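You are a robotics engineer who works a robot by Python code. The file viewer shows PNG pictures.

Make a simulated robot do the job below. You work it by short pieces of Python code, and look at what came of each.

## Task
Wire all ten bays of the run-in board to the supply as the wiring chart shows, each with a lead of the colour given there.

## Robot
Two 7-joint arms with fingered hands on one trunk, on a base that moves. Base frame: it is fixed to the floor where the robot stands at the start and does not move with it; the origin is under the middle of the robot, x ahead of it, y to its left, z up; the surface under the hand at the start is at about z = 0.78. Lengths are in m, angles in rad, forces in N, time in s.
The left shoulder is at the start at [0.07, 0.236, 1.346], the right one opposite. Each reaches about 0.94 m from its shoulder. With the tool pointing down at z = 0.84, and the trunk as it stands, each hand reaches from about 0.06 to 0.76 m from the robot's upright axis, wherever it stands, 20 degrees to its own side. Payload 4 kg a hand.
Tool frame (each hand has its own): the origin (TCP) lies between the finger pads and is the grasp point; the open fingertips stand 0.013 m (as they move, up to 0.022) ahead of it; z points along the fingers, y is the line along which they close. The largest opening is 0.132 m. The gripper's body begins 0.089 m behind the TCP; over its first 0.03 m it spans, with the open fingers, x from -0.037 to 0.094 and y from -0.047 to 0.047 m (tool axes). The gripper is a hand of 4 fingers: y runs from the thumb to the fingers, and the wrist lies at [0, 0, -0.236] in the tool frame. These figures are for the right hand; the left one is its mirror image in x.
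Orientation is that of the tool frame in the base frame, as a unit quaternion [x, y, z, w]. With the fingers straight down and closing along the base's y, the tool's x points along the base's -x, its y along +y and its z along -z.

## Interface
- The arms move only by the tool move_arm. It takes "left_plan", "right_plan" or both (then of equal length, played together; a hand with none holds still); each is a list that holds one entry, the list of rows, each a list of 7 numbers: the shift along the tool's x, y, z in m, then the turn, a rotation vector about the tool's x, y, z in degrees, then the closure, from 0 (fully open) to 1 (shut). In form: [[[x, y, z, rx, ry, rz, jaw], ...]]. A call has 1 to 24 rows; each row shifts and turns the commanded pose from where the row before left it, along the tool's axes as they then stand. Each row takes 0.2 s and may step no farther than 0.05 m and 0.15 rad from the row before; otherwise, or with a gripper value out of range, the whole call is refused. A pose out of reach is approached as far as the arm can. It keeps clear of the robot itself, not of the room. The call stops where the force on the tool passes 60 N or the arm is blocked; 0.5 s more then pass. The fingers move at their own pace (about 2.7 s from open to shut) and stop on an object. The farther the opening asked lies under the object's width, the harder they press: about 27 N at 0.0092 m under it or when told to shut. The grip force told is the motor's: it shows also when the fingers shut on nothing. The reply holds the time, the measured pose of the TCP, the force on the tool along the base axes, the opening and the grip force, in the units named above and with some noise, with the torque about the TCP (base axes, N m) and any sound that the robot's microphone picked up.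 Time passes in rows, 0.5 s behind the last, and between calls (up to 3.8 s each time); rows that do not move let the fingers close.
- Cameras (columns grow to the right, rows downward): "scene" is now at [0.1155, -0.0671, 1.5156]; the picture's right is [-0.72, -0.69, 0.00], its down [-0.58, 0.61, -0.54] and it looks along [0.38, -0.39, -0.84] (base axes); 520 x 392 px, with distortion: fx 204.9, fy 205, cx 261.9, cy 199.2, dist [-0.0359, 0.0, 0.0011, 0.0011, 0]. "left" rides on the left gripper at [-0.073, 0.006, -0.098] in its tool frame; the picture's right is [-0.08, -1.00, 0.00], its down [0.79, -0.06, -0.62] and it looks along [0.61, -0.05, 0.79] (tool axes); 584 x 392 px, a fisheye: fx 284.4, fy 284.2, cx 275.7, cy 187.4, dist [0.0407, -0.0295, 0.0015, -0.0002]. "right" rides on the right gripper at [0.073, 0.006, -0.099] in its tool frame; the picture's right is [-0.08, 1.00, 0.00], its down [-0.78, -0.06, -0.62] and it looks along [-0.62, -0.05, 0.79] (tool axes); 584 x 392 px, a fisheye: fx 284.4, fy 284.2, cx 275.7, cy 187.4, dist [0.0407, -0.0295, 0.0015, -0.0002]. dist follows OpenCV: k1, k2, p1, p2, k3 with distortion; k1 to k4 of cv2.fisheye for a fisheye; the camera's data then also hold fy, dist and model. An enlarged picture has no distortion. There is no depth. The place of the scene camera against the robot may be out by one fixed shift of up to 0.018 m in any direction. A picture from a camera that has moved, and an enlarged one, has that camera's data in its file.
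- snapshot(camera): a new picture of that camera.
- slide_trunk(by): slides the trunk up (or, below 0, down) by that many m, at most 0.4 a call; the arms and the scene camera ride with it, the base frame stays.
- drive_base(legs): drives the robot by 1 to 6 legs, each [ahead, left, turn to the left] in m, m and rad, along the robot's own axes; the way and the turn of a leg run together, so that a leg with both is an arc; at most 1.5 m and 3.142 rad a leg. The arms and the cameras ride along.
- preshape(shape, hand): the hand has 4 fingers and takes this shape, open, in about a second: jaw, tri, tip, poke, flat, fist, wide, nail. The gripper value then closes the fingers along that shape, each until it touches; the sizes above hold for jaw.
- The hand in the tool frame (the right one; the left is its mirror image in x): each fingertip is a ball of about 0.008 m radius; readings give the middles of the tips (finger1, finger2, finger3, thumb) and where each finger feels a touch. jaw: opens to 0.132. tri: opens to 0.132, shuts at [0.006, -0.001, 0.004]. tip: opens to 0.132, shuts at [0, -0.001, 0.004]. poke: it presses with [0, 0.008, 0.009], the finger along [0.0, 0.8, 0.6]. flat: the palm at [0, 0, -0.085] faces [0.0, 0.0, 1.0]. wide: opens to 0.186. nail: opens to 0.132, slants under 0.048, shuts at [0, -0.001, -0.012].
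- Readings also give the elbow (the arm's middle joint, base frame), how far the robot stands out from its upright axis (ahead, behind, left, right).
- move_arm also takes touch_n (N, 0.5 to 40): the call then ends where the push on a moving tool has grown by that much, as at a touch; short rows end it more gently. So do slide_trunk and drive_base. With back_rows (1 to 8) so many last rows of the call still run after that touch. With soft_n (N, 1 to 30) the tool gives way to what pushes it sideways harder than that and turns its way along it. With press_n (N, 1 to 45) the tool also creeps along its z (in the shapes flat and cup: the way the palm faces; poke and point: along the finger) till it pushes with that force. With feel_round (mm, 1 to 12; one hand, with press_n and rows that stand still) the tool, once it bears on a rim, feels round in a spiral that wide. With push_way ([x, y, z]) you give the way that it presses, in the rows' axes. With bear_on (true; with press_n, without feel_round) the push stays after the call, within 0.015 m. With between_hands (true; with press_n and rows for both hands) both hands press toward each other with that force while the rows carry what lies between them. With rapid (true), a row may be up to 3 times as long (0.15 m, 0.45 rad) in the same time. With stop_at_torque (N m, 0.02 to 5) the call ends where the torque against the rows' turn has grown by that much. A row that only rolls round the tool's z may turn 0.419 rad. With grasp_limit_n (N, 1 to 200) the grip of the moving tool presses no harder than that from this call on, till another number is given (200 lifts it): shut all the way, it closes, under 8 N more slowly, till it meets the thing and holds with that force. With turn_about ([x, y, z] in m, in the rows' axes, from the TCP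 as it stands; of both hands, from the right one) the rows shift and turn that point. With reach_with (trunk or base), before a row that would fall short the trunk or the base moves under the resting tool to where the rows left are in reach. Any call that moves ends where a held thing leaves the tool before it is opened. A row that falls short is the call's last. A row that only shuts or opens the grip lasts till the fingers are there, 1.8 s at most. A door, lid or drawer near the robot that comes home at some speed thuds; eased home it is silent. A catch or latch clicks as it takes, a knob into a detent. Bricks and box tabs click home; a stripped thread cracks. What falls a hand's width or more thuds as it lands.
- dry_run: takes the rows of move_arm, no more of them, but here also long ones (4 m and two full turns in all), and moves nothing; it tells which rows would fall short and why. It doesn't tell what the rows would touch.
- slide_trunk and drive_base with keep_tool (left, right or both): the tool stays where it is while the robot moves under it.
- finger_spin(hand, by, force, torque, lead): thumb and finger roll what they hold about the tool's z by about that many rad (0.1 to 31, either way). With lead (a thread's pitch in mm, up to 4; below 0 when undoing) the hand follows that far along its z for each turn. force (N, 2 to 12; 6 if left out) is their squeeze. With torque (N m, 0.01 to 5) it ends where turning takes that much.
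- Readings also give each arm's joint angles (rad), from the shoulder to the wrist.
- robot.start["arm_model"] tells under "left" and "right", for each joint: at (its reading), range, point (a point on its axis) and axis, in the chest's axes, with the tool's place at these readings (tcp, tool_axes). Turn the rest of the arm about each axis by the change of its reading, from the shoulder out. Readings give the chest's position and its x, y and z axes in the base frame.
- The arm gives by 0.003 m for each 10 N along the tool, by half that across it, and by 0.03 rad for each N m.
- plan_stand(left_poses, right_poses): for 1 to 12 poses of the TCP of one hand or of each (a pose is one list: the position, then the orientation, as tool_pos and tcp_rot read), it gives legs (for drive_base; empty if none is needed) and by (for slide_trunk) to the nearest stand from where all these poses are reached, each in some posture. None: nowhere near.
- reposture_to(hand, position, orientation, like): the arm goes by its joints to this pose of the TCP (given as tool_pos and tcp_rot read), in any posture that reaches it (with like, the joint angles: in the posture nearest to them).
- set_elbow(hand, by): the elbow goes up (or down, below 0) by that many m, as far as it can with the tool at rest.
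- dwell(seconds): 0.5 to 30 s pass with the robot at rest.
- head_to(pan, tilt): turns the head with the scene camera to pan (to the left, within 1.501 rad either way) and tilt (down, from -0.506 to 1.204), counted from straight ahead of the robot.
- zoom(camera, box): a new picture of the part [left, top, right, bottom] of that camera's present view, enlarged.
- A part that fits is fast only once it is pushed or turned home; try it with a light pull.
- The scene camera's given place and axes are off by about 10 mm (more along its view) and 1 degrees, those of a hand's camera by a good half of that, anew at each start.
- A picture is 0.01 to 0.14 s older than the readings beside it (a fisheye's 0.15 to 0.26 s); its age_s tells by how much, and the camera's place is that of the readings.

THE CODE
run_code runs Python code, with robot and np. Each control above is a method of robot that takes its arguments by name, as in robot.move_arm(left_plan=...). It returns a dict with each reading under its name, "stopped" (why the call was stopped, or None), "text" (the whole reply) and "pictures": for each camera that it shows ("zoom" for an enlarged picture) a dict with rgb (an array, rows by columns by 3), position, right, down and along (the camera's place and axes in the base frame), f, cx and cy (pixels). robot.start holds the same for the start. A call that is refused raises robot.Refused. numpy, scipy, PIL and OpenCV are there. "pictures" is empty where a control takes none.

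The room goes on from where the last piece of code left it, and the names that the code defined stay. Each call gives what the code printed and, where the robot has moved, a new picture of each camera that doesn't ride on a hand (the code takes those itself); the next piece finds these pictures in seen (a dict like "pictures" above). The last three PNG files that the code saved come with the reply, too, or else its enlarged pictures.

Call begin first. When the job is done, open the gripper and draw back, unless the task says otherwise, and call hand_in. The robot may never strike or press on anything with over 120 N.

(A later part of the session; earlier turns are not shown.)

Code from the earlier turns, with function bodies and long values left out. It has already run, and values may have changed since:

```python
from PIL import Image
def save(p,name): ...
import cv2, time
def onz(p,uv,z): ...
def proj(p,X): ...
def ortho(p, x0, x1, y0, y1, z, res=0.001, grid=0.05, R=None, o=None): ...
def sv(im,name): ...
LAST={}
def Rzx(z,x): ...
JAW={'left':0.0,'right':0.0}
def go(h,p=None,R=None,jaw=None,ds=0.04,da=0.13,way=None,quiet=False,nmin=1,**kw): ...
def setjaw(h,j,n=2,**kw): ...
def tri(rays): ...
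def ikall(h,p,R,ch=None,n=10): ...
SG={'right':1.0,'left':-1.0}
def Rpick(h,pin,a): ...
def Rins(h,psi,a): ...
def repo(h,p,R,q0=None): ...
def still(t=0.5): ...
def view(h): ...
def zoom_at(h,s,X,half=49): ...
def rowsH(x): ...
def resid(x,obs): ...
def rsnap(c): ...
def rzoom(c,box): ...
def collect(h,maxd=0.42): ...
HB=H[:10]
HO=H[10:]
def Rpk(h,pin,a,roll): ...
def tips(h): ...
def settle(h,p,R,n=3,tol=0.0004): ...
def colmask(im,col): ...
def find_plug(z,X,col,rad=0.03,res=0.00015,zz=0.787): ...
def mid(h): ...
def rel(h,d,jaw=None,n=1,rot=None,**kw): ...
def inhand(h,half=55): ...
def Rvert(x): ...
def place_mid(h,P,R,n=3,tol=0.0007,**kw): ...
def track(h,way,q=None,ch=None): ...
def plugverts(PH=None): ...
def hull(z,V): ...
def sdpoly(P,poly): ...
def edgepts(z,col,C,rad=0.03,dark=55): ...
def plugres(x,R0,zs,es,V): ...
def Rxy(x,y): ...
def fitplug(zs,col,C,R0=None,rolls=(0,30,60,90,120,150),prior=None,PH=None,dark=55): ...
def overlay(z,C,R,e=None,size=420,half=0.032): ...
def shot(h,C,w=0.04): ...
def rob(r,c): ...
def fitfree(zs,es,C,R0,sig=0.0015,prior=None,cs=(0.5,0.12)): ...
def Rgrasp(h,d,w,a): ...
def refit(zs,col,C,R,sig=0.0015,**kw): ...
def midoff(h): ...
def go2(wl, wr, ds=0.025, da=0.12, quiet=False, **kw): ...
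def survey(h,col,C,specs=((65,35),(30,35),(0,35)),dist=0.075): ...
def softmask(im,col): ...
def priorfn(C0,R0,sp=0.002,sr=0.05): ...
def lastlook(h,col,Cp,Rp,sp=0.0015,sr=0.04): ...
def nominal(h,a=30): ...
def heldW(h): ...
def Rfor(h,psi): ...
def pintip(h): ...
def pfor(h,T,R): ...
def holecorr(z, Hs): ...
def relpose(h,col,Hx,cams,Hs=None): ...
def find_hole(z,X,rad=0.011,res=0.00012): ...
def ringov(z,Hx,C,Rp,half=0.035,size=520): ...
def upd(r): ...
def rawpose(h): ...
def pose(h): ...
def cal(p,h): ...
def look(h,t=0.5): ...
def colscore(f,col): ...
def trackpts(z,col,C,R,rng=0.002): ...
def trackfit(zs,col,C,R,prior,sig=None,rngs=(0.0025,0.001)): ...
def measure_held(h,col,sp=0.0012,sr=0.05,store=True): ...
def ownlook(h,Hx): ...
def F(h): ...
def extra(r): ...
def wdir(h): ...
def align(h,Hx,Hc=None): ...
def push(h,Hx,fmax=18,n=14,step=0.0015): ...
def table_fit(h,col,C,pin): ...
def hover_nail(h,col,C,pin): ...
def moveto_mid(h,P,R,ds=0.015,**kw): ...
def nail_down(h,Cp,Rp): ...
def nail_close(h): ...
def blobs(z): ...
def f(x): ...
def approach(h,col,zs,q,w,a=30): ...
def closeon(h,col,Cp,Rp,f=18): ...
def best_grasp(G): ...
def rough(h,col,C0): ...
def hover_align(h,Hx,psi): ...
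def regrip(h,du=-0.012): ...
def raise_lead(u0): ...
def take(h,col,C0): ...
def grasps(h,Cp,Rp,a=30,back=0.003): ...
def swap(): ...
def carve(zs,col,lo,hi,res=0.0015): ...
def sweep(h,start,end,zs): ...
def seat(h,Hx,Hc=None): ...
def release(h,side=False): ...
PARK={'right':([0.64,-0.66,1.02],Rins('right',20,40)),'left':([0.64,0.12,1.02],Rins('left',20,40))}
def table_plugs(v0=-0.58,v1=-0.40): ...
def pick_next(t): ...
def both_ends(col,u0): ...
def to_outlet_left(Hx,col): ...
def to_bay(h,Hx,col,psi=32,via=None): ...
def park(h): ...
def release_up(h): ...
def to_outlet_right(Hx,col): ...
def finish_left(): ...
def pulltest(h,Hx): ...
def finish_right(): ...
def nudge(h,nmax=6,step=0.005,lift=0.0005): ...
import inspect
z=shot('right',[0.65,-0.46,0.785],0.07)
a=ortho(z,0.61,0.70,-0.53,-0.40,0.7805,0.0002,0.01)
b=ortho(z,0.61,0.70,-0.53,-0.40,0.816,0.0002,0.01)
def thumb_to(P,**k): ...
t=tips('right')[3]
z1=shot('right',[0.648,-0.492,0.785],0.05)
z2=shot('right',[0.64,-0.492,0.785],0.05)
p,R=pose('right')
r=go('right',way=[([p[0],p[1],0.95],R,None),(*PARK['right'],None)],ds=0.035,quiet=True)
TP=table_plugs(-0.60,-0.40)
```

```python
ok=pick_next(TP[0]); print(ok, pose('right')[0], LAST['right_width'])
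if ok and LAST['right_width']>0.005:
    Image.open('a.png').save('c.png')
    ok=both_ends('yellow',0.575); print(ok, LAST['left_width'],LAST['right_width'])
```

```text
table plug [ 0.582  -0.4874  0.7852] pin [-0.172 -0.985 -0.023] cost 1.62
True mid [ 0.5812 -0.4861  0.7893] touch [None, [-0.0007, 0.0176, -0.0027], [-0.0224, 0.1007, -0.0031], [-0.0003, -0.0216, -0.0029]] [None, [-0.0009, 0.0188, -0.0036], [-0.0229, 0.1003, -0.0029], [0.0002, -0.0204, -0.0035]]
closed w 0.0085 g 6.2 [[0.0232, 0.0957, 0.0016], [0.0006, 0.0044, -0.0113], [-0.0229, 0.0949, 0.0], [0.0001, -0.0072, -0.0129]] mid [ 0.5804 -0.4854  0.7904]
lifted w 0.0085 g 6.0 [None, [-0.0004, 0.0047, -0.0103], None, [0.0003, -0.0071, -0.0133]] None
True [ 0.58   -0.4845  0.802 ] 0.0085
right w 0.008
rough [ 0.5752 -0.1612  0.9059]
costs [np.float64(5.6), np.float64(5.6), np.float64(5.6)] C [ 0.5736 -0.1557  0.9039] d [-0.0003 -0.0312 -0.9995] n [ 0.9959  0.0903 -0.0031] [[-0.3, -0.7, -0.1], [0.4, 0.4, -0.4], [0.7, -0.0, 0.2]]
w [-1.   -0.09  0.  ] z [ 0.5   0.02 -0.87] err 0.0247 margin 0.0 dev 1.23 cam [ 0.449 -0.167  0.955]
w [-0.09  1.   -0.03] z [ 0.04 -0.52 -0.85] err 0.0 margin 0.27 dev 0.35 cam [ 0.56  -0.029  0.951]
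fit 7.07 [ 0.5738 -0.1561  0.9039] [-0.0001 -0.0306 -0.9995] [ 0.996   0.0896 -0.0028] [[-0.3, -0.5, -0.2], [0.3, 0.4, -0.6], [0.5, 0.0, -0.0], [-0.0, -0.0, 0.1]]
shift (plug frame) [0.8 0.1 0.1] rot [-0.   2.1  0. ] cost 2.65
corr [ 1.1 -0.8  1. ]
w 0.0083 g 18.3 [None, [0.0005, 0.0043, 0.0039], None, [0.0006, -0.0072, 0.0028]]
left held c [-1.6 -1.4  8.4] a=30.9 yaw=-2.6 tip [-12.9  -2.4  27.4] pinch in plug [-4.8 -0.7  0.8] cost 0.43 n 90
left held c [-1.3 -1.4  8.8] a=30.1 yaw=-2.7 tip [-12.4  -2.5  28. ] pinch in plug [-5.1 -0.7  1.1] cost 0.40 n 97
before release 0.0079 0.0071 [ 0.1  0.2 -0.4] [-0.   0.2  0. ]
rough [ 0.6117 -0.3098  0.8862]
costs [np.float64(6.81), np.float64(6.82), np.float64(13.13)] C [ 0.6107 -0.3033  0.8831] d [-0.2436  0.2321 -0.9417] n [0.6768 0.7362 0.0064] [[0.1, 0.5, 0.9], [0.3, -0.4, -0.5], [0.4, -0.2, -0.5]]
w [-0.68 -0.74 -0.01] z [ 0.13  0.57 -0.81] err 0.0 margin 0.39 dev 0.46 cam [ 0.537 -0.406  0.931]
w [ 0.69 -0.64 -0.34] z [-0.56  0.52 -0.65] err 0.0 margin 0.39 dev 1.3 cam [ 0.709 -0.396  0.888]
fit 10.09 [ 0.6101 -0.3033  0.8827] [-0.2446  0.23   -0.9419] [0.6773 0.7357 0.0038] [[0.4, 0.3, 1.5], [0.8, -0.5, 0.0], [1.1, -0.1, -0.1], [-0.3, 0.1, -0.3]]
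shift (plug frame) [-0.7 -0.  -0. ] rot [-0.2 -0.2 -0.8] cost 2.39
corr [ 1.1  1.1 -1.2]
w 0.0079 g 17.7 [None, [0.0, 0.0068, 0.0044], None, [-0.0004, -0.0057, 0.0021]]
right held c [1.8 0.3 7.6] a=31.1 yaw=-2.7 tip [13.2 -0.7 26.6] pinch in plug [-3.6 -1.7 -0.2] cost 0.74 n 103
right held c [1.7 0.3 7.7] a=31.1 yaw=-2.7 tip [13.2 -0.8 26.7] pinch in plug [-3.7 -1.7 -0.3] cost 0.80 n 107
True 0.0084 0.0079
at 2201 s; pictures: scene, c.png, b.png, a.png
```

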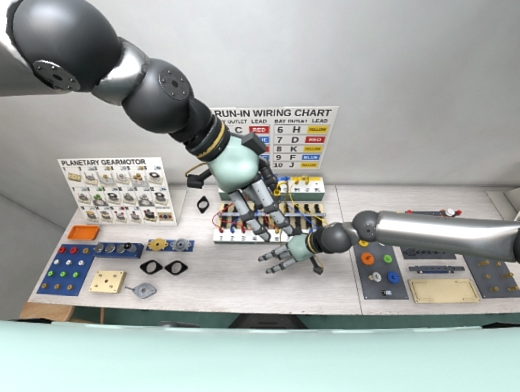

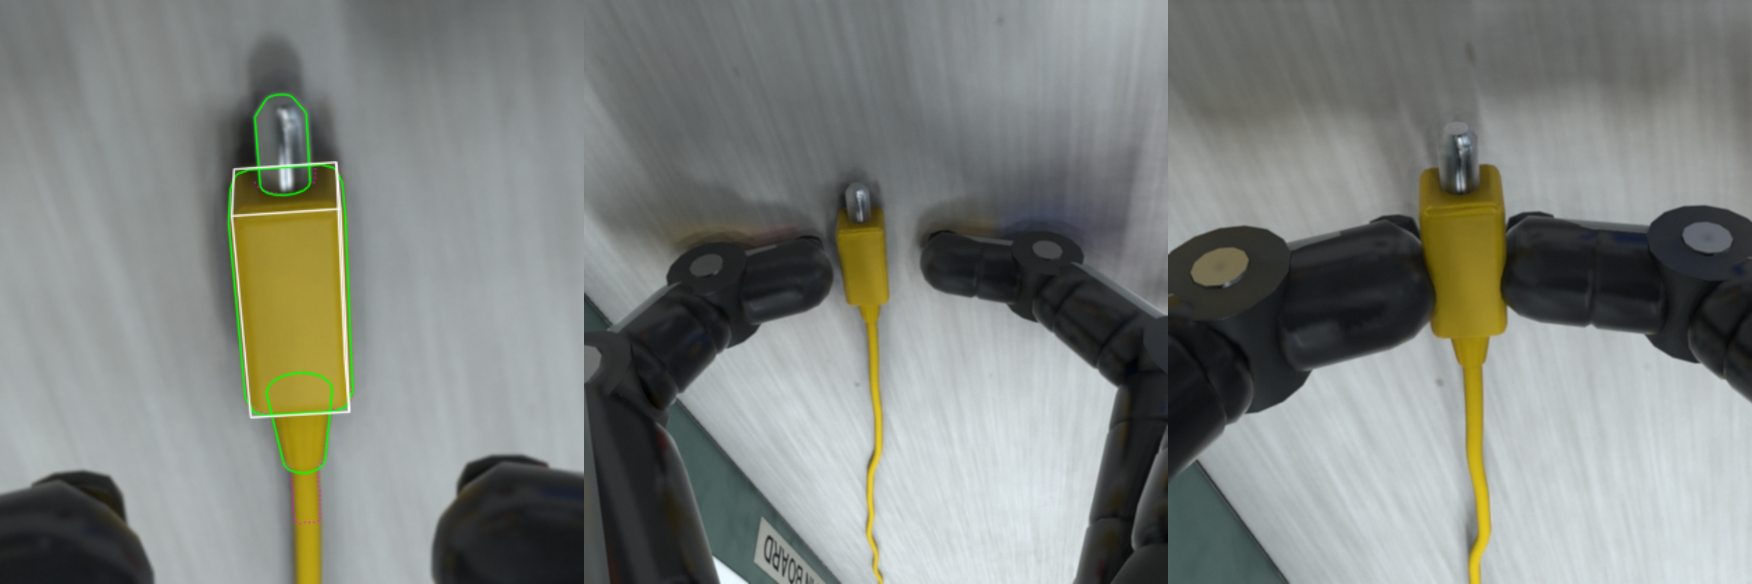

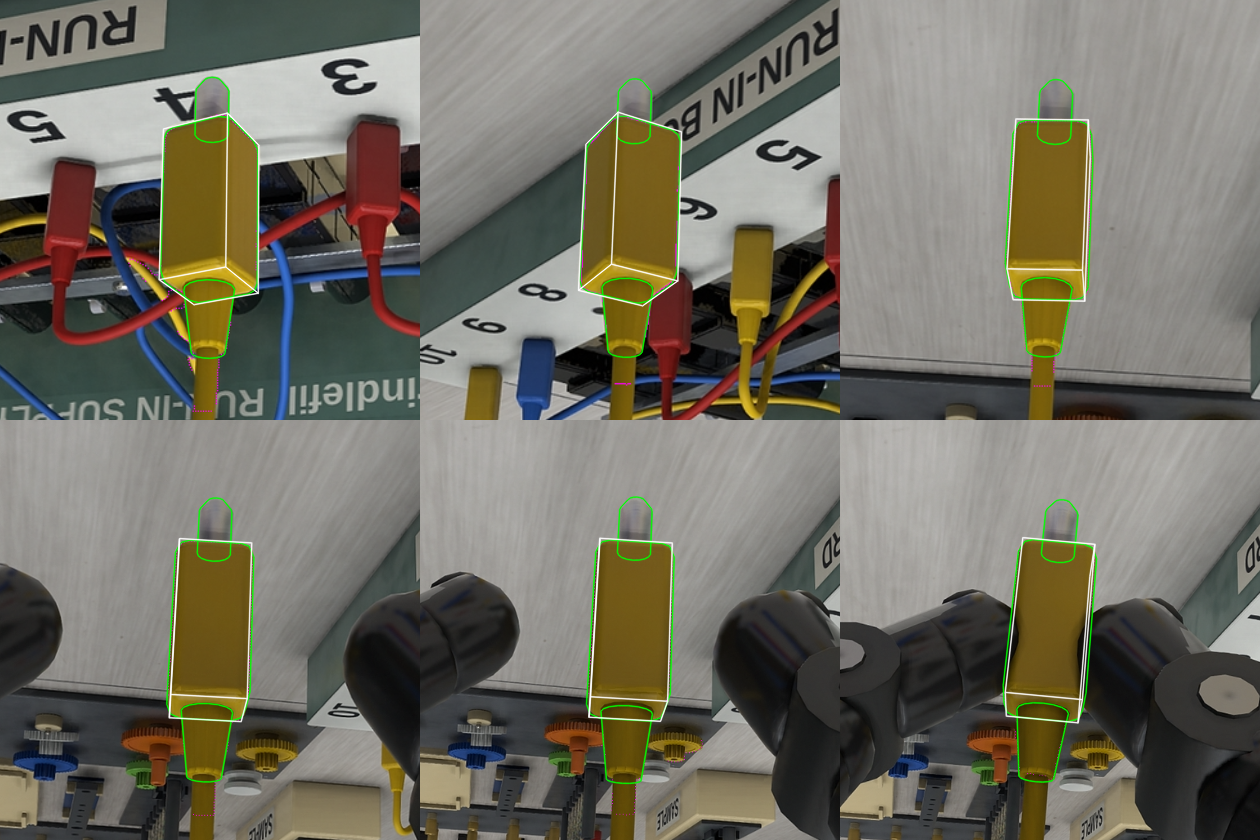

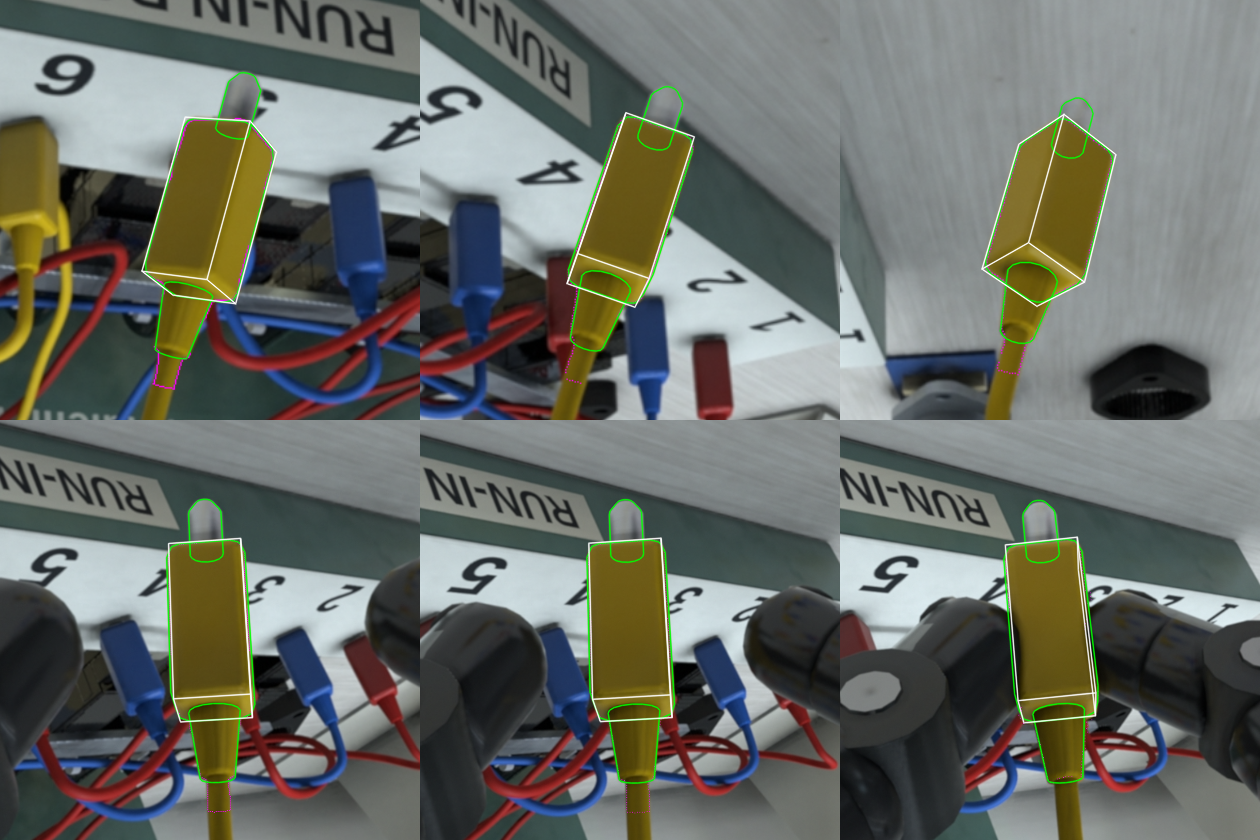

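```python
Hx=HO[9];Hc=to_outlet_right(Hx,'yellow'); print(Hc)
```

```text
right held c [1.5 0.3 7.5] a=30.3 yaw=-3.0 tip [12.7 -0.8 26.6] pinch in plug [-4.2 -1.  -0.7] cost 0.56 n 106
hole corr [0.3 0.2 0.5] tip-hole [ 4.1 -2.8 10.9] axis [ 0.008  0.004 -1.   ] F [0.3 0.1 0. ]
[ 0.9216 -0.4811  0.8526]
at 2212 s; pictures: scene, a.png, b.png
```

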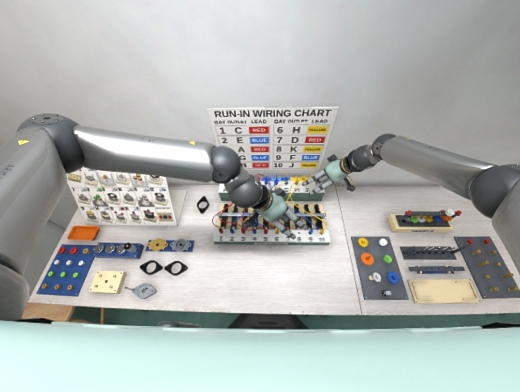

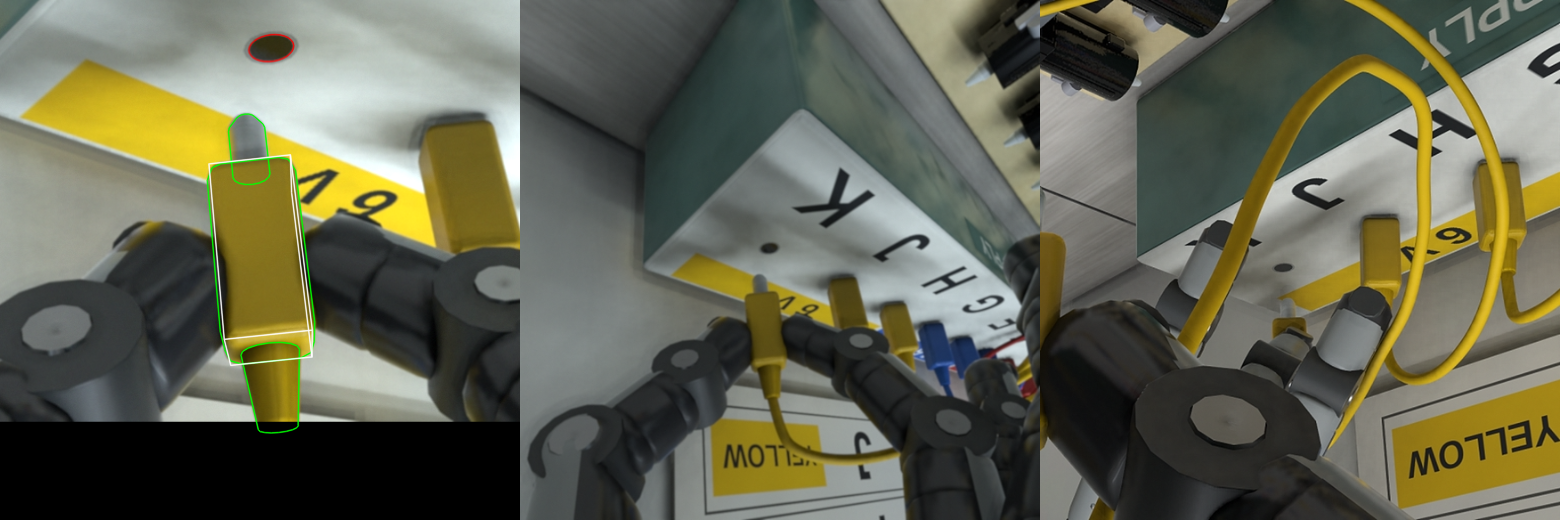

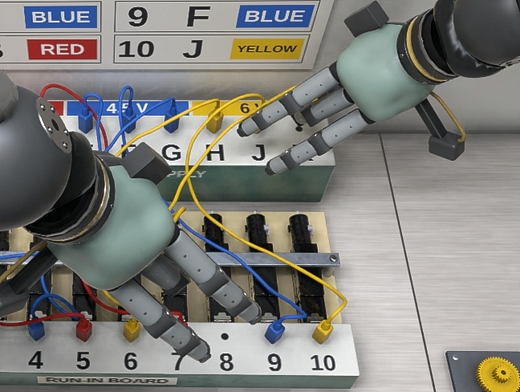

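```python
p,R=pose('right'); d=R.T@np.array([-0.004,0.003,-0.025])
r=robot.dry_run(right_plan=[[[*d,0,0,0,1.0]]]); print(r['text'])
look('right'); print([k for k in LAST if 'joint' in k], LAST.get('right_joints'))
print([j['range'] for j in robot.start['arm_model']['right']['joints']] if 'joints' in robot.start['arm_model']['right'] else robot.start['arm_model']['right'].keys())
print((pintip('right')[0]-Hc)*1000 if isinstance(pintip('right'),tuple) else (pintip('right')-Hc)*1000)
```

```text
every row is in reach
right fingertips at the last pose, as now bent (base frame): [[0.719, -0.632, 0.858], [0.772, -0.679, 0.864], [0.754, -0.612, 0.881], [0.783, -0.699, 0.864]]
['left_joint angles', 'right_joint angles', "right joints allow a turn about the tool's z of", "left joints allow a turn about the tool's z of"] None
dict_keys(['at', 'range', 'point', 'axis', 'slides', 'tcp', 'tool_axes'])
[ 4.0657 -2.8041 10.9338]
at 2212 s; pictures: scene
```

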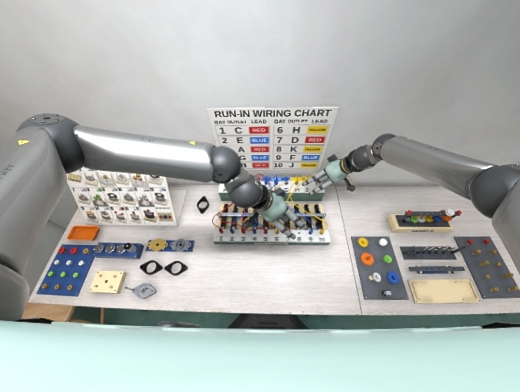

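```python
ok=seat('right',Hx,Hc); print(ok)
if ok:
    release('right'); park('right'); Hx=HB[7]; Hc=to_bay('left',Hx,'yellow',32); print(Hc)
```

```text
hole corr [-0.3  0.7  0.4] tip-hole [-0.3  0.8  3.6] axis [ 0.009  0.004 -1.   ] F [-0.1  0.2 -0.7]
touch True tip-hole [-0.3  1.7 -2. ] [ 0.6 -0.6  1. ]
push depth/force: ['-2.3/2.6', '-2.3/3.5', '-3.7/4.4', '-4.7/5.6', '-4.8/8.2', '-5.2/9.3', '-6.6/10.5', '-7.7/8.4 heard: snap'] F [-0.1 -0.5  8.4] tip [-0.1  1.2 -7.7]
pull: ['-7.6/6.3', '-8.1/4.0', '-8.0/1.5', '-7.8/-0.9', '-8.1/-2.9']
rest F [ 1.4 -0.6  2.3] [-1.7  0.7 -7.9]
True
left held c [-1.4 -1.6  8.8] a=29.7 yaw=-3.5 tip [-12.3  -2.9  28. ] pinch in plug [-5.1 -0.3  0.4] cost 0.33 n 105
hole corr [0.4 0.2 0.1] tip-hole [1.2 0.2 9.4] axis [ 0.003 -0.002 -1.   ] F [ 0.1 -0.2  0.2]
[ 0.7079 -0.3893  0.8163]
at 2247 s; pictures: scene, a.png, b.png
```

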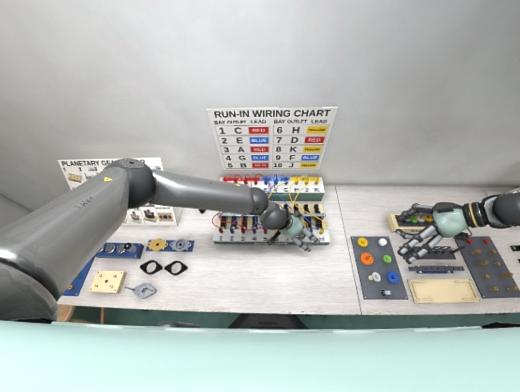

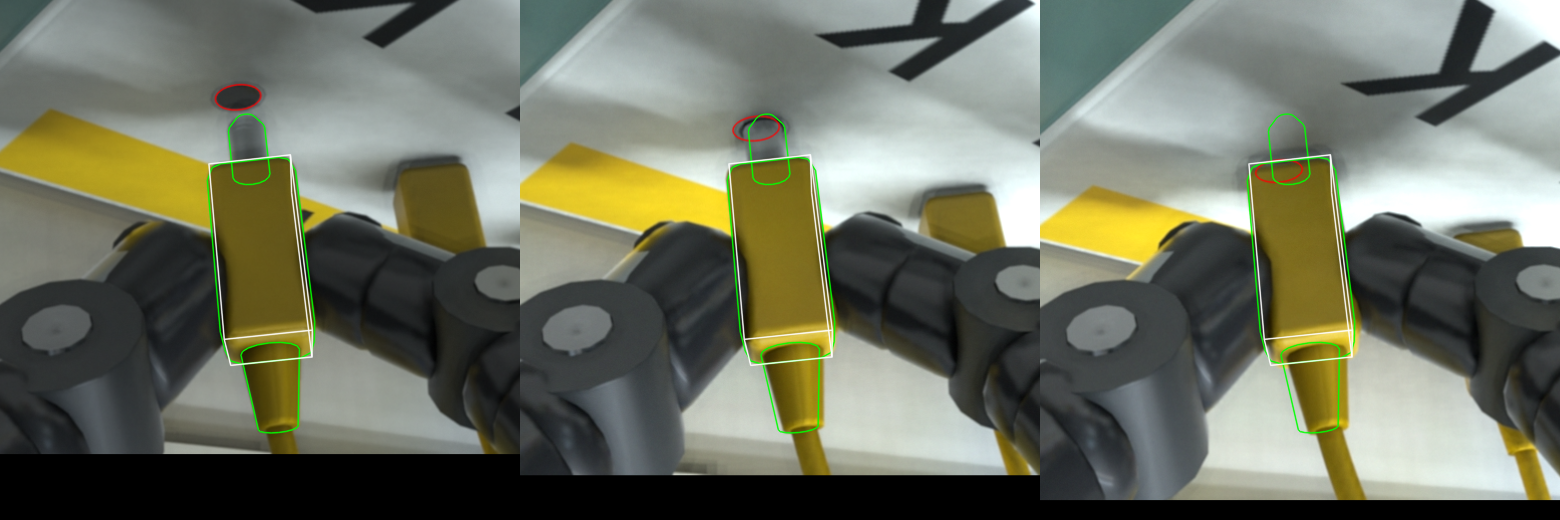

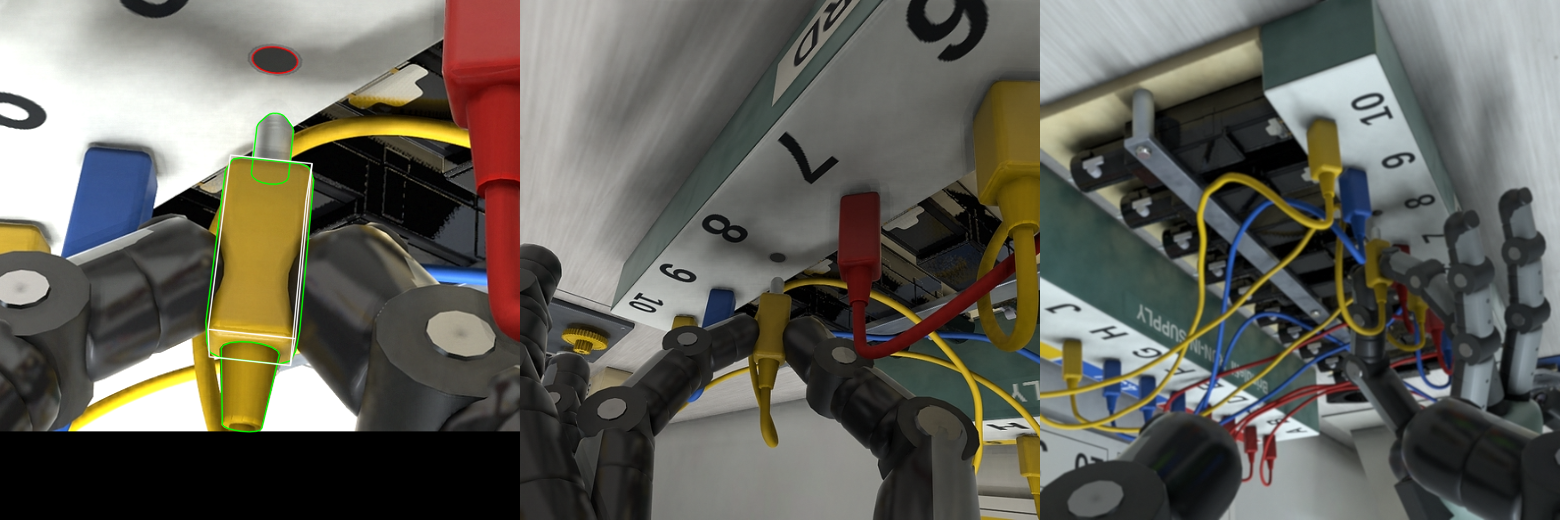

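```python
ok=seat('left',Hx,Hc); print(ok)
if ok:
    finish_left()
```

```text
hole corr [-0.4  0.3 -0.8] tip-hole [-0.2  0.5  3.3] axis [ 0.003 -0.001 -1.   ] F [ 0.   0.1 -0. ]
touch True tip-hole [-0.6 -0.4 -2.9] [-0.1  0.5 -0.1]
push depth/force: ['-2.3/3.4', '-3.4/4.5', '-4.1/6.2', '-4.3/7.6', '-5.6/8.9', '-6.9/11.0', '-8.8/8.5 heard: snap'] F [-1.   0.3  8.5] tip [ 0.5 -1.3 -8.8]
pull: ['-8.7/6.5', '-7.9/0.8', '-8.0/-2.3']
rest F [-1.   1.2  4.9] [ 0.3 -1.4 -8.8]
True
at 2276 s; pictures: scene, a.png, b.png, c.png
```

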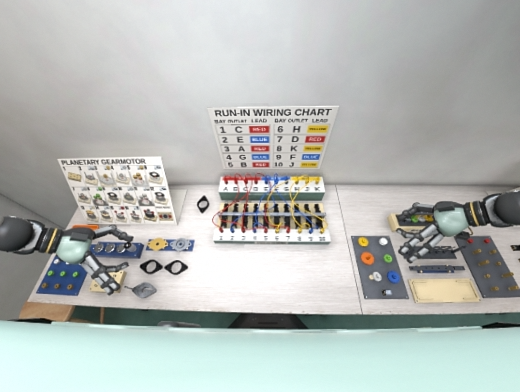

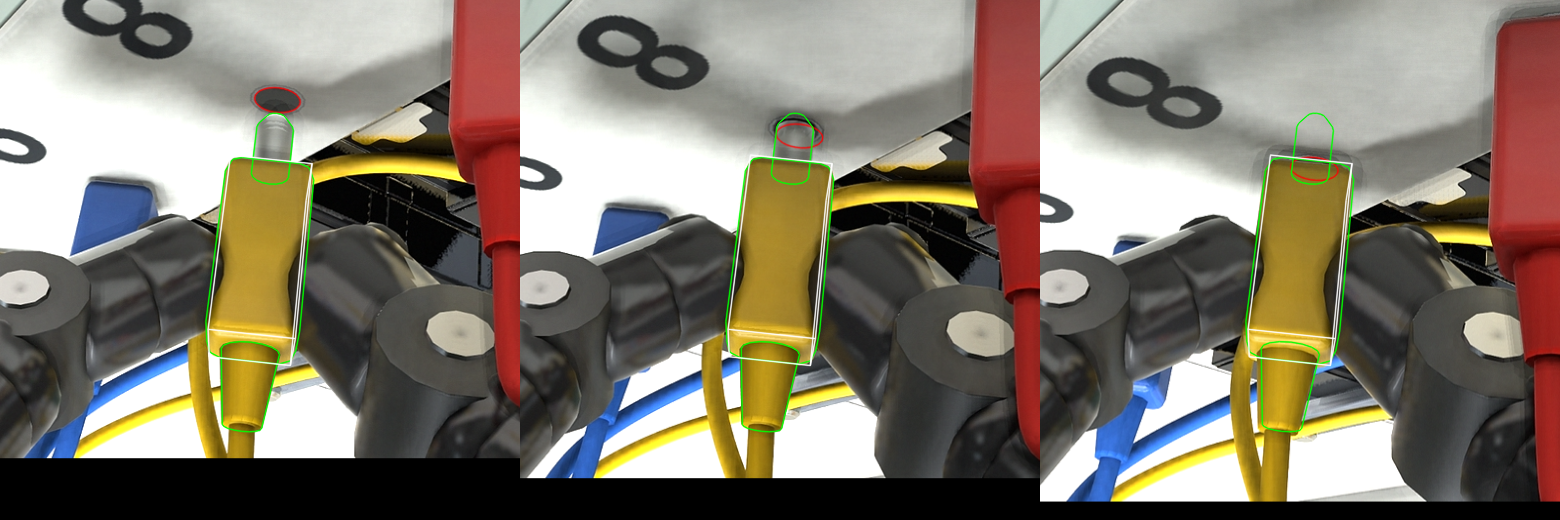

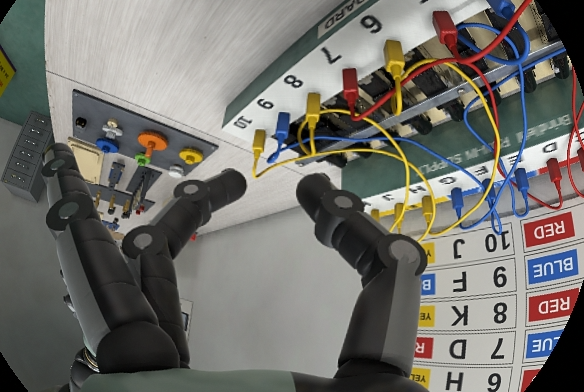

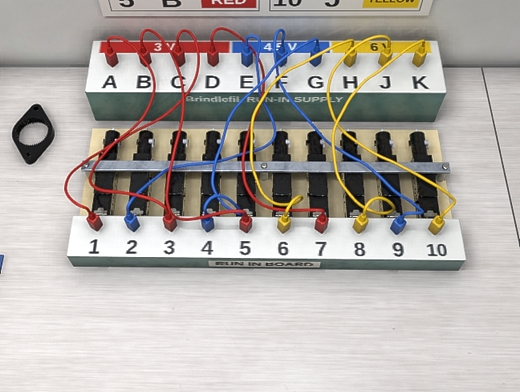

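```python
def Ryaw(deg): 
    a=np.radians(deg); return Rvert(SG['right']*np.array([np.sin(a),-np.cos(a),0]))
G0=np.array([0.541,-0.655,0.79])
r=go('right',[0.54,-0.64,0.97],Ryaw(0),ds=0.03,quiet=True)
upd(robot.preshape(shape='tip',hand='right')); JAW['right']=0
ZS=[]
for P,yw in (([0.54,-0.645,0.865],0),([0.54,-0.56,0.86],0),([0.56,-0.63,0.865],-50),([0.52,-0.62,0.865],45)):
    r=go('right',P,Ryaw(yw),jaw=0.5,ds=0.02,quiet=True,touch_n=None); look('right')
    print(r['stopped'],pose('right')[0],tips('right')[:,2].round(3))
    ZS.append(shot('right',G0,0.035))
sv(np.vstack([np.hstack([ZS[0]['rgb'],ZS[1]['rgb']]),np.hstack([ZS[2]['rgb'],ZS[3]['rgb']])]),'a.png')
print([z['rgb'].shape for z in ZS],[z['position'] for z in ZS])
```

```text
None [ 0.5387 -0.6456  0.8658] [0.878 0.861 0.878 0.862]
None [ 0.543  -0.5598  0.8596] [0.871 0.855 0.872 0.856]
None [ 0.5602 -0.6305  0.8662] [0.878 0.861 0.878 0.863]
None [ 0.5184 -0.6189  0.8652] [0.876 0.86  0.877 0.862]
[(584, 584, 3), (584, 584, 3), (584, 584, 3), (584, 584, 3)] [array([ 0.5343, -0.7235,  0.9623]), array([ 0.5385, -0.6378,  0.9561]), array([ 0.4981, -0.6771,  0.963 ]), array([ 0.5701, -0.6777,  0.9615])]
at 2290 s; pictures: scene, a.png
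```

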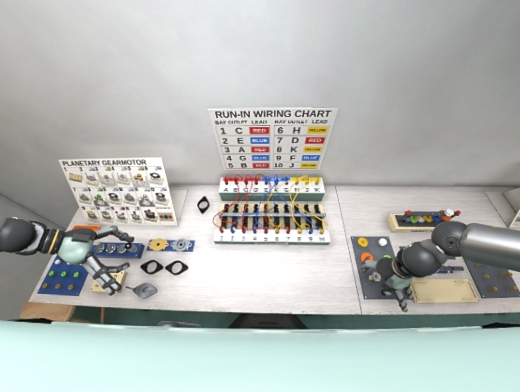

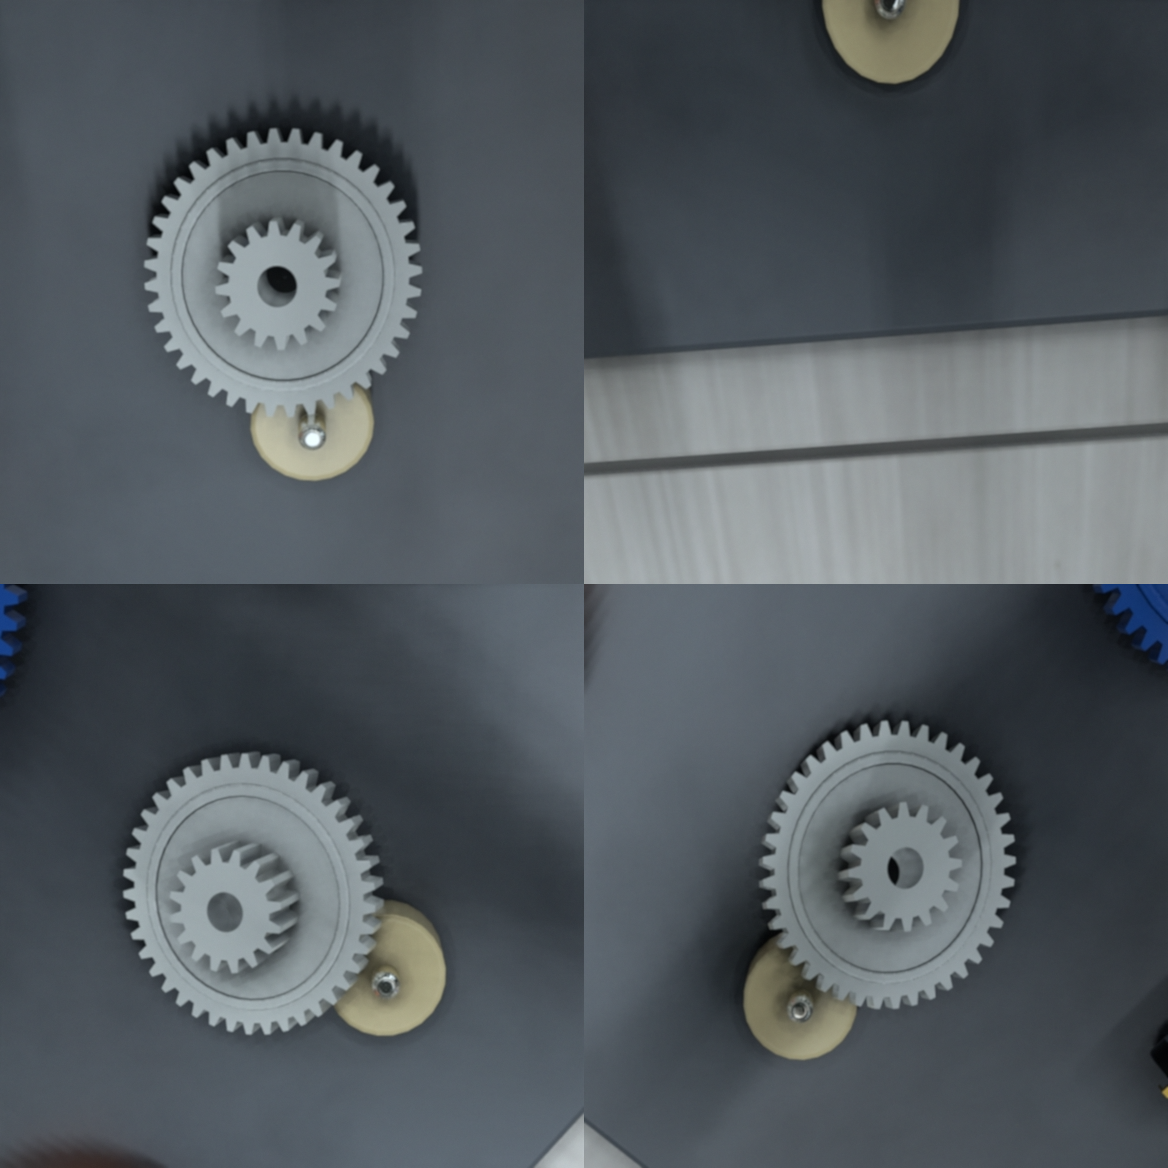

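```python
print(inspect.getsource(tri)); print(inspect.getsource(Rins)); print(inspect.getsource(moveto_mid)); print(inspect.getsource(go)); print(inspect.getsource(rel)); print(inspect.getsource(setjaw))
Z3=[ZS[0],ZS[2],ZS[3]]
for nm,uv in (('bore',[(277,286),(225,328),(321,284)]),('ring',[(283,276),(247.5,314),(309,284)]),('pin',[(313,439),(386,402),(215,427)]),('boss',[(312,421),(386,392),(216,418)])):
    try: print(nm,tri(list(zip(Z3,uv))))
    except Exception as e: print(nm,tri(Z3,uv))
```

```text
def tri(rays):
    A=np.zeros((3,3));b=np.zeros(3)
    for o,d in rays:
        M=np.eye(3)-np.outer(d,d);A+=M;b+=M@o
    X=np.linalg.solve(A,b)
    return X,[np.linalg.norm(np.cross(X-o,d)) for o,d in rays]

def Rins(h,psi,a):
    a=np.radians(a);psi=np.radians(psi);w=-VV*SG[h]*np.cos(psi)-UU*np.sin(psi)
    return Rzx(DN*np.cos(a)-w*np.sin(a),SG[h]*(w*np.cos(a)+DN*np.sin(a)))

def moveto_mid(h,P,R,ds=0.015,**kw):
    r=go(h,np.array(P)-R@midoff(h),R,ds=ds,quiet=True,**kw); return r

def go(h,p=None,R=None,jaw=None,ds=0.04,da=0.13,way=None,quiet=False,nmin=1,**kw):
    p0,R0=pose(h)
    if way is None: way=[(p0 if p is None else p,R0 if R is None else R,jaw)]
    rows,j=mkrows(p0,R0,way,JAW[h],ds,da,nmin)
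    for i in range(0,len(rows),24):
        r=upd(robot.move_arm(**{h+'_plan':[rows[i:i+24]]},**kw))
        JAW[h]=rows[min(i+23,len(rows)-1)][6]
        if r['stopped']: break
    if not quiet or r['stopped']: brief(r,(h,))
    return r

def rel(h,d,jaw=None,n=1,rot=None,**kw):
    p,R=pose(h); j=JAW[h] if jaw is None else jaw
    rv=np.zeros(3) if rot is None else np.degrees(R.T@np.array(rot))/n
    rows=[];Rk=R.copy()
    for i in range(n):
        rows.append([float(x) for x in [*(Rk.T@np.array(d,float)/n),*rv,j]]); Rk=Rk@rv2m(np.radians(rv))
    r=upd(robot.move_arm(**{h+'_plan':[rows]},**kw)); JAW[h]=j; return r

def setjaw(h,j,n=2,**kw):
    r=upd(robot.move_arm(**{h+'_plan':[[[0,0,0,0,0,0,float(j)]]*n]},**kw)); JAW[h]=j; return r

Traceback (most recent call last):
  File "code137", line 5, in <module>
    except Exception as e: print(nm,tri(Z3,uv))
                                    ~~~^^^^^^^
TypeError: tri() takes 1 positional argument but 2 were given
at 2290 s; pictures: none, as the robot has not moved
```

```python
def rayz(z,uv):
    o=z['position']; P=onz(z,uv,0.5); P=P[0] if P.ndim>1 else P; d=P-o; return o,d/np.linalg.norm(d)
GP={}
for nm,uv in (('bore',[(277,286),(225,328),(321,284)]),('ring',[(283,276),(247.5,314),(309,284)]),('pin',[(313,439),(386,402),(215,427)]),('boss',[(312,421),(386,392),(216,418)])):
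    X,e=tri([rayz(z,u) for z,u in zip(Z3,uv)]); GP[nm]=X; print(nm,X,np.round(np.array(e)*1000,2))
ax=GP['bore']-GP['ring']; print(np.linalg.norm(ax),ax/np.linalg.norm(ax))
print('scale mm/px',np.linalg.norm(GP['ring']-ZS[0]['position'])/ZS[0]['f']*1000)
r=go('right',way=[([0.52,-0.62,0.89],Ryaw(0),None),([0.47,-0.63,0.89],Rins('right',60,15),None),([0.46,-0.655,0.86],Rins('right',85,32),0.3)],ds=0.02,quiet=True); look('right')
print(r['stopped'],pose('right'),tips('right'))
zS=shot('right',G0+[0,0,0.005],0.035); sv(np.hstack([zS['rgb'],cv2.resize(shot('right',G0,0.12)['rgb'],(584,584))]),'a.png'); print(zS['position'])
```

```text
bore [ 0.5427 -0.6634  0.8044] [0.84 0.5  0.36]
ring [ 0.5423 -0.6613  0.7954] [0.79 0.42 0.46]
pin [ 0.5403 -0.6406  0.7977] [0.9  0.5  0.44]
boss [ 0.5404 -0.6405  0.793 ] [0.89 0.62 0.29]
0.009239599981561129 [ 0.0473 -0.225   0.9732]
scale mm/px 0.12502891748926315
None (array([ 0.4605, -0.6561,  0.8592]), array([[-0.8418, -0.0858,  0.5329],
       [-0.0738,  0.9963,  0.0438],
       [-0.5347, -0.0024, -0.845 ]])) [[ 0.4267 -0.5577  0.8568]
 [ 0.4589 -0.6024  0.8551]
 [ 0.4646 -0.552   0.8816]
 [ 0.4672 -0.7113  0.8557]]
[ 0.3431 -0.6617  0.8991]
at 2295 s; pictures: scene, a.png
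```

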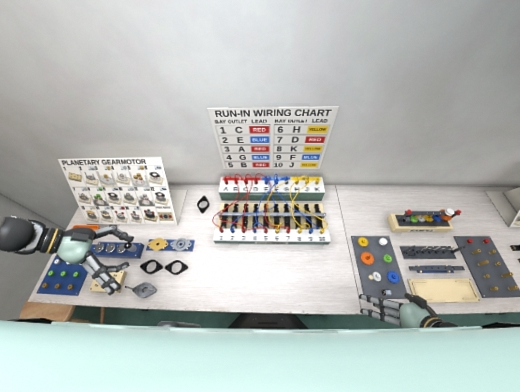

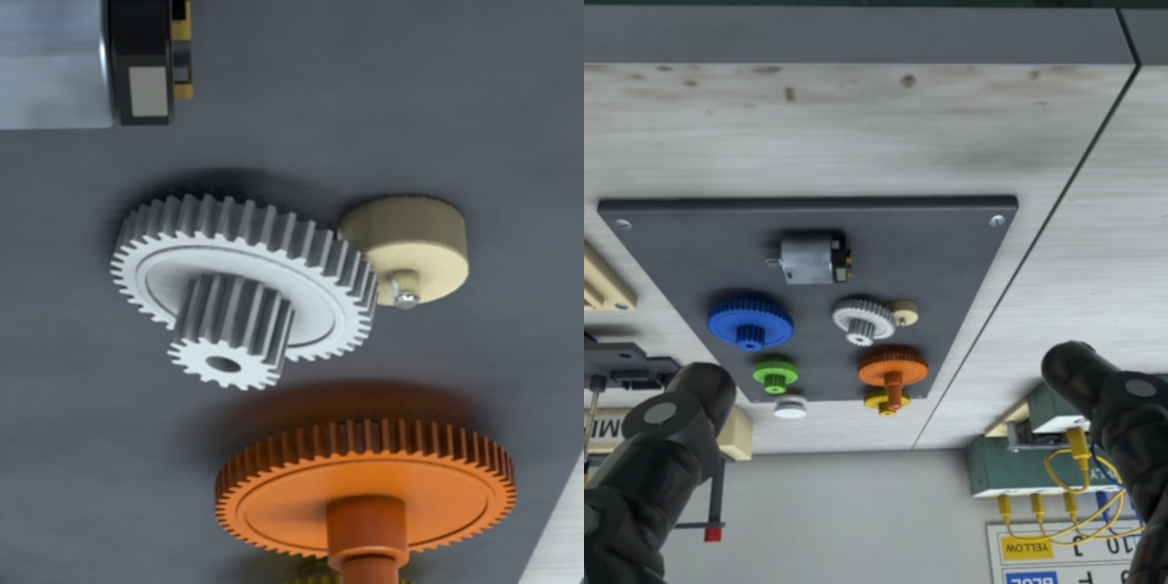

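```python
Z4=Z3+[zS]
for nm,uv in (('bore',[(277,286),(225,328),(321,284),(225,364)]),('ring',[(283,276),(247.5,314),(309,284),(240,297)]),('pin',[(313,439),(386,402),(215,427),(406,298)]),('boss',[(312,421),(386,392),(216,418),(403,272)])):
    X,e=tri([rayz(z,u) for z,u in zip(Z4,uv)]); GP[nm]=X; print(nm,X,np.round(np.array(e)*1000,2))
ax=GP['bore']-GP['ring']; print(np.linalg.norm(ax)); ax/=np.linalg.norm(ax); print(ax)
yw=np.radians(-30); xg=np.array([np.sin(yw),-np.cos(yw),0])
Rg=Rzx(-ax,xg); print(Rg.round(3), Ryaw(-30).round(3))
r=go('right',way=[([0.47,-0.64,0.90],Rins('right',60,15),None),([0.53,-0.65,0.89],Rg,0.78)],ds=0.02,quiet=True)
setjaw('right',0.78,5); look('right'); print(LAST['right_width'],LAST['right_fingertips'])
r=moveto_mid('right',GP['bore']+0.028*ax,Rg,touch_n=2); look('right'); print(r['stopped'],mid('right')-GP['bore'],tips('right'))
zg=shot('right',GP['ring'],0.04); sv(np.hstack([zg['rgb'],cv2.resize(shot('right',GP['ring'],0.12)['rgb'],(584,584))]),'a.png'); save(shot('scene',GP['ring'],0.15),'b.png')
```

```text
bore [ 0.5427 -0.6632  0.8032] [0.81 0.81 0.12 0.21]
ring [ 0.5423 -0.6611  0.7942] [0.8  0.68 0.34 0.2 ]
pin [ 0.5403 -0.6402  0.7961] [0.91 0.88 0.18 0.46]
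boss [ 0.5404 -0.6404  0.7923] [0.82 0.8  0.21 0.31]
0.009260590702058431
[ 0.0477 -0.2256  0.9731]
[[-0.516 -0.855 -0.048]
 [-0.84   0.494  0.226]
 [-0.169  0.156 -0.973]] [[-0.5   -0.866  0.   ]
 [-0.866  0.5    0.   ]
 [ 0.     0.    -1.   ]]
0.0295 [[0.0226, 0.1012, -0.0101], [0.0001, 0.0232, 0.0046], [-0.0221, 0.1041, -0.012], [-0.0002, -0.023, 0.0028]]
None [ 0.0017 -0.0059  0.0264] [[ 0.4469 -0.6413  0.8552]
 [ 0.5245 -0.6576  0.8324]
 [ 0.4676 -0.6027  0.865 ]
 [ 0.5643 -0.6806  0.8269]]
at 2303 s; pictures: scene, a.png, b.png
```

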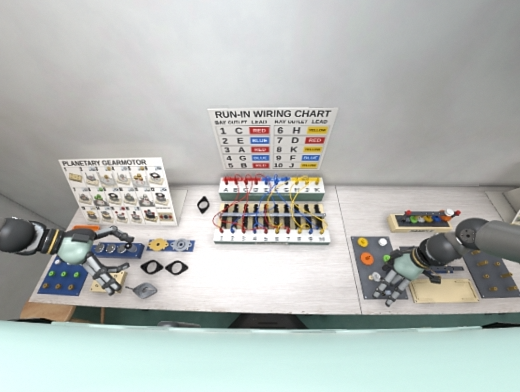

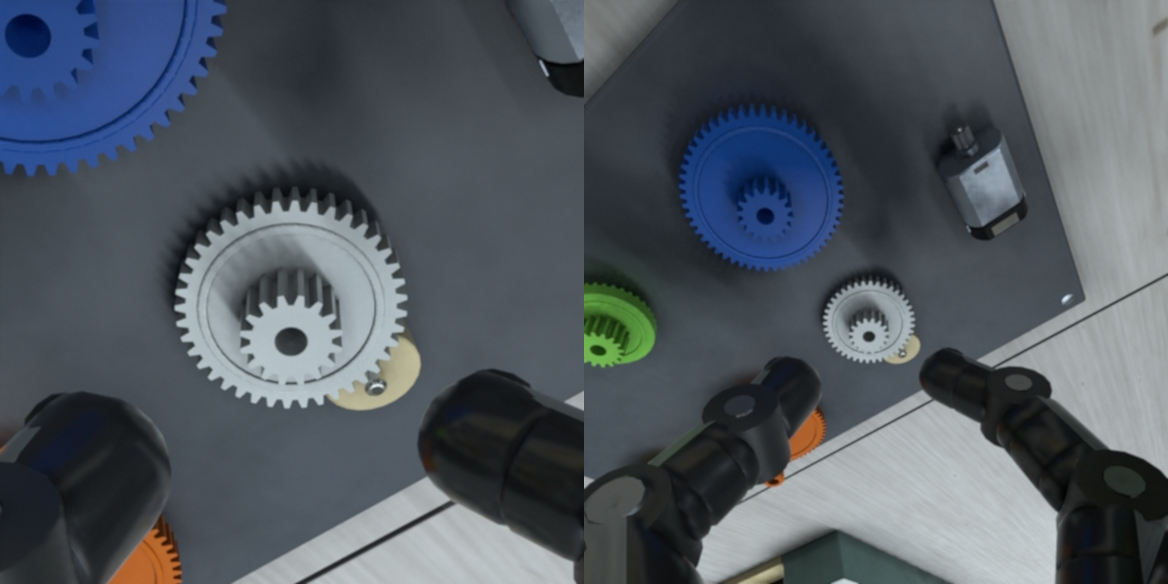

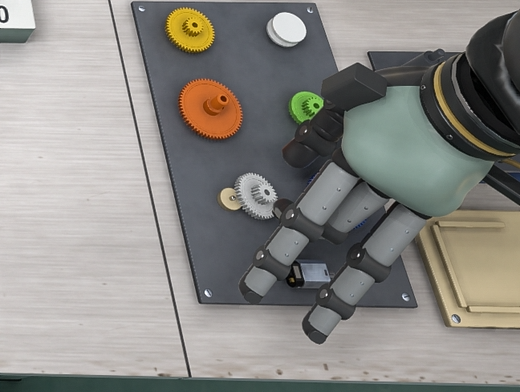

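```python
Bz=onz(zg,(291,341),GP['bore'][2])[0]; print('bore now',Bz,(Bz-GP['bore'])*1000)
Pz=onz(zg,(376,387),GP['pin'][2])[0]; print('pin now',Pz,(Pz-GP['pin'])*1000)
setjaw('right',0.82,4); look('right'); print(LAST['right_width'])
d=Bz+0.008*ax-mid('right'); r=rel('right',d,n=6,touch_n=1.5); look('right'); print(r['stopped'],(mid('right')-Bz)*1000)
zg2=shot('right',GP['ring'],0.035)
R=pose('right')[1]
sv(zg2['rgb'],'a.png'); print(proj(zg2,[Bz,mid('right'),mid('right')-0.008*ax]))
```

```text
bore now [ 0.5428 -0.6626  0.8032] [0.0656 0.5541 0.    ]
pin now [ 0.5404 -0.6397  0.7961] [0.07  0.517 0.   ]
0.0231
None [-0.6374 -3.3754  8.0996]
[[290.3877 343.0298]
 [290.7514 375.6672]
 [290.5012 333.6572]]
at 2307 s; pictures: scene, a.png
```

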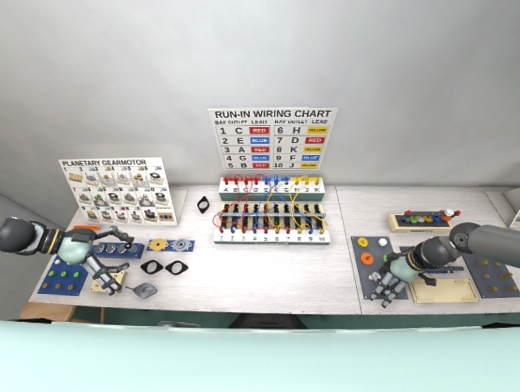

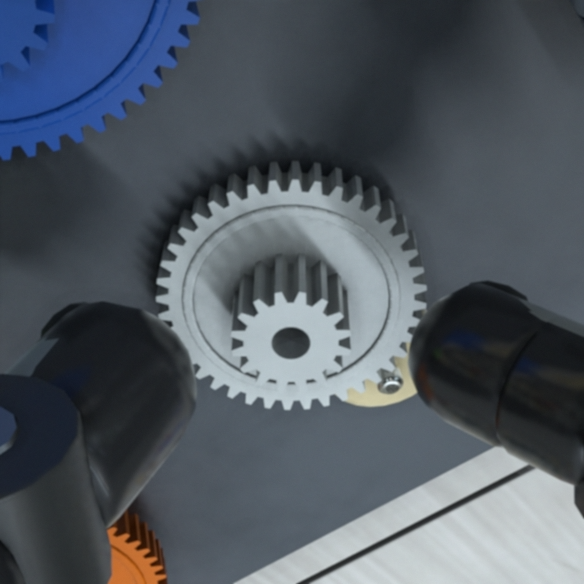

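```python
look('right'); d=Bz+0.0003*ax-mid('right'); r=rel('right',d,n=8,touch_n=1.0); look('right'); print(r['stopped'],(mid('right')-Bz)*1000,LAST['right_touch'])
e=Bz+0.0003*ax-mid('right')
if np.linalg.norm(e)>0.0006 and not r['stopped']:
    r=rel('right',e,n=2,touch_n=1.0); look('right'); print(r['stopped'],(mid('right')-Bz)*1000,LAST['right_touch'])
za=shot('right',GP['ring'],0.035)
r=setjaw('right',1.0,10,grasp_limit_n=4); look('right'); print('w',LAST['right_width'],'g',LAST['right_finger_force'],LAST['right_touch'],LAST['right_fingertips'],F('right'))
zb=shot('right',GP['ring'],0.035); sv(np.hstack([za['rgb'],zb['rgb']]),'a.png')
```

```text
None [0.6036 0.1103 0.991 ] None
None [-0.4824  1.0224  0.738 ] None
w 0.0105 g 4.3 [None, [-0.0002, 0.007, 0.0077], None, [-0.0009, -0.0129, 0.0114]] [[0.023, 0.0869, -0.0014], [-0.0001, 0.012, 0.0056], [-0.0223, 0.0869, -0.0005], [0.0005, -0.0145, 0.0028]] [-0.2913 -0.4437  0.79  ]
at 2314 s; pictures: scene, a.png
```

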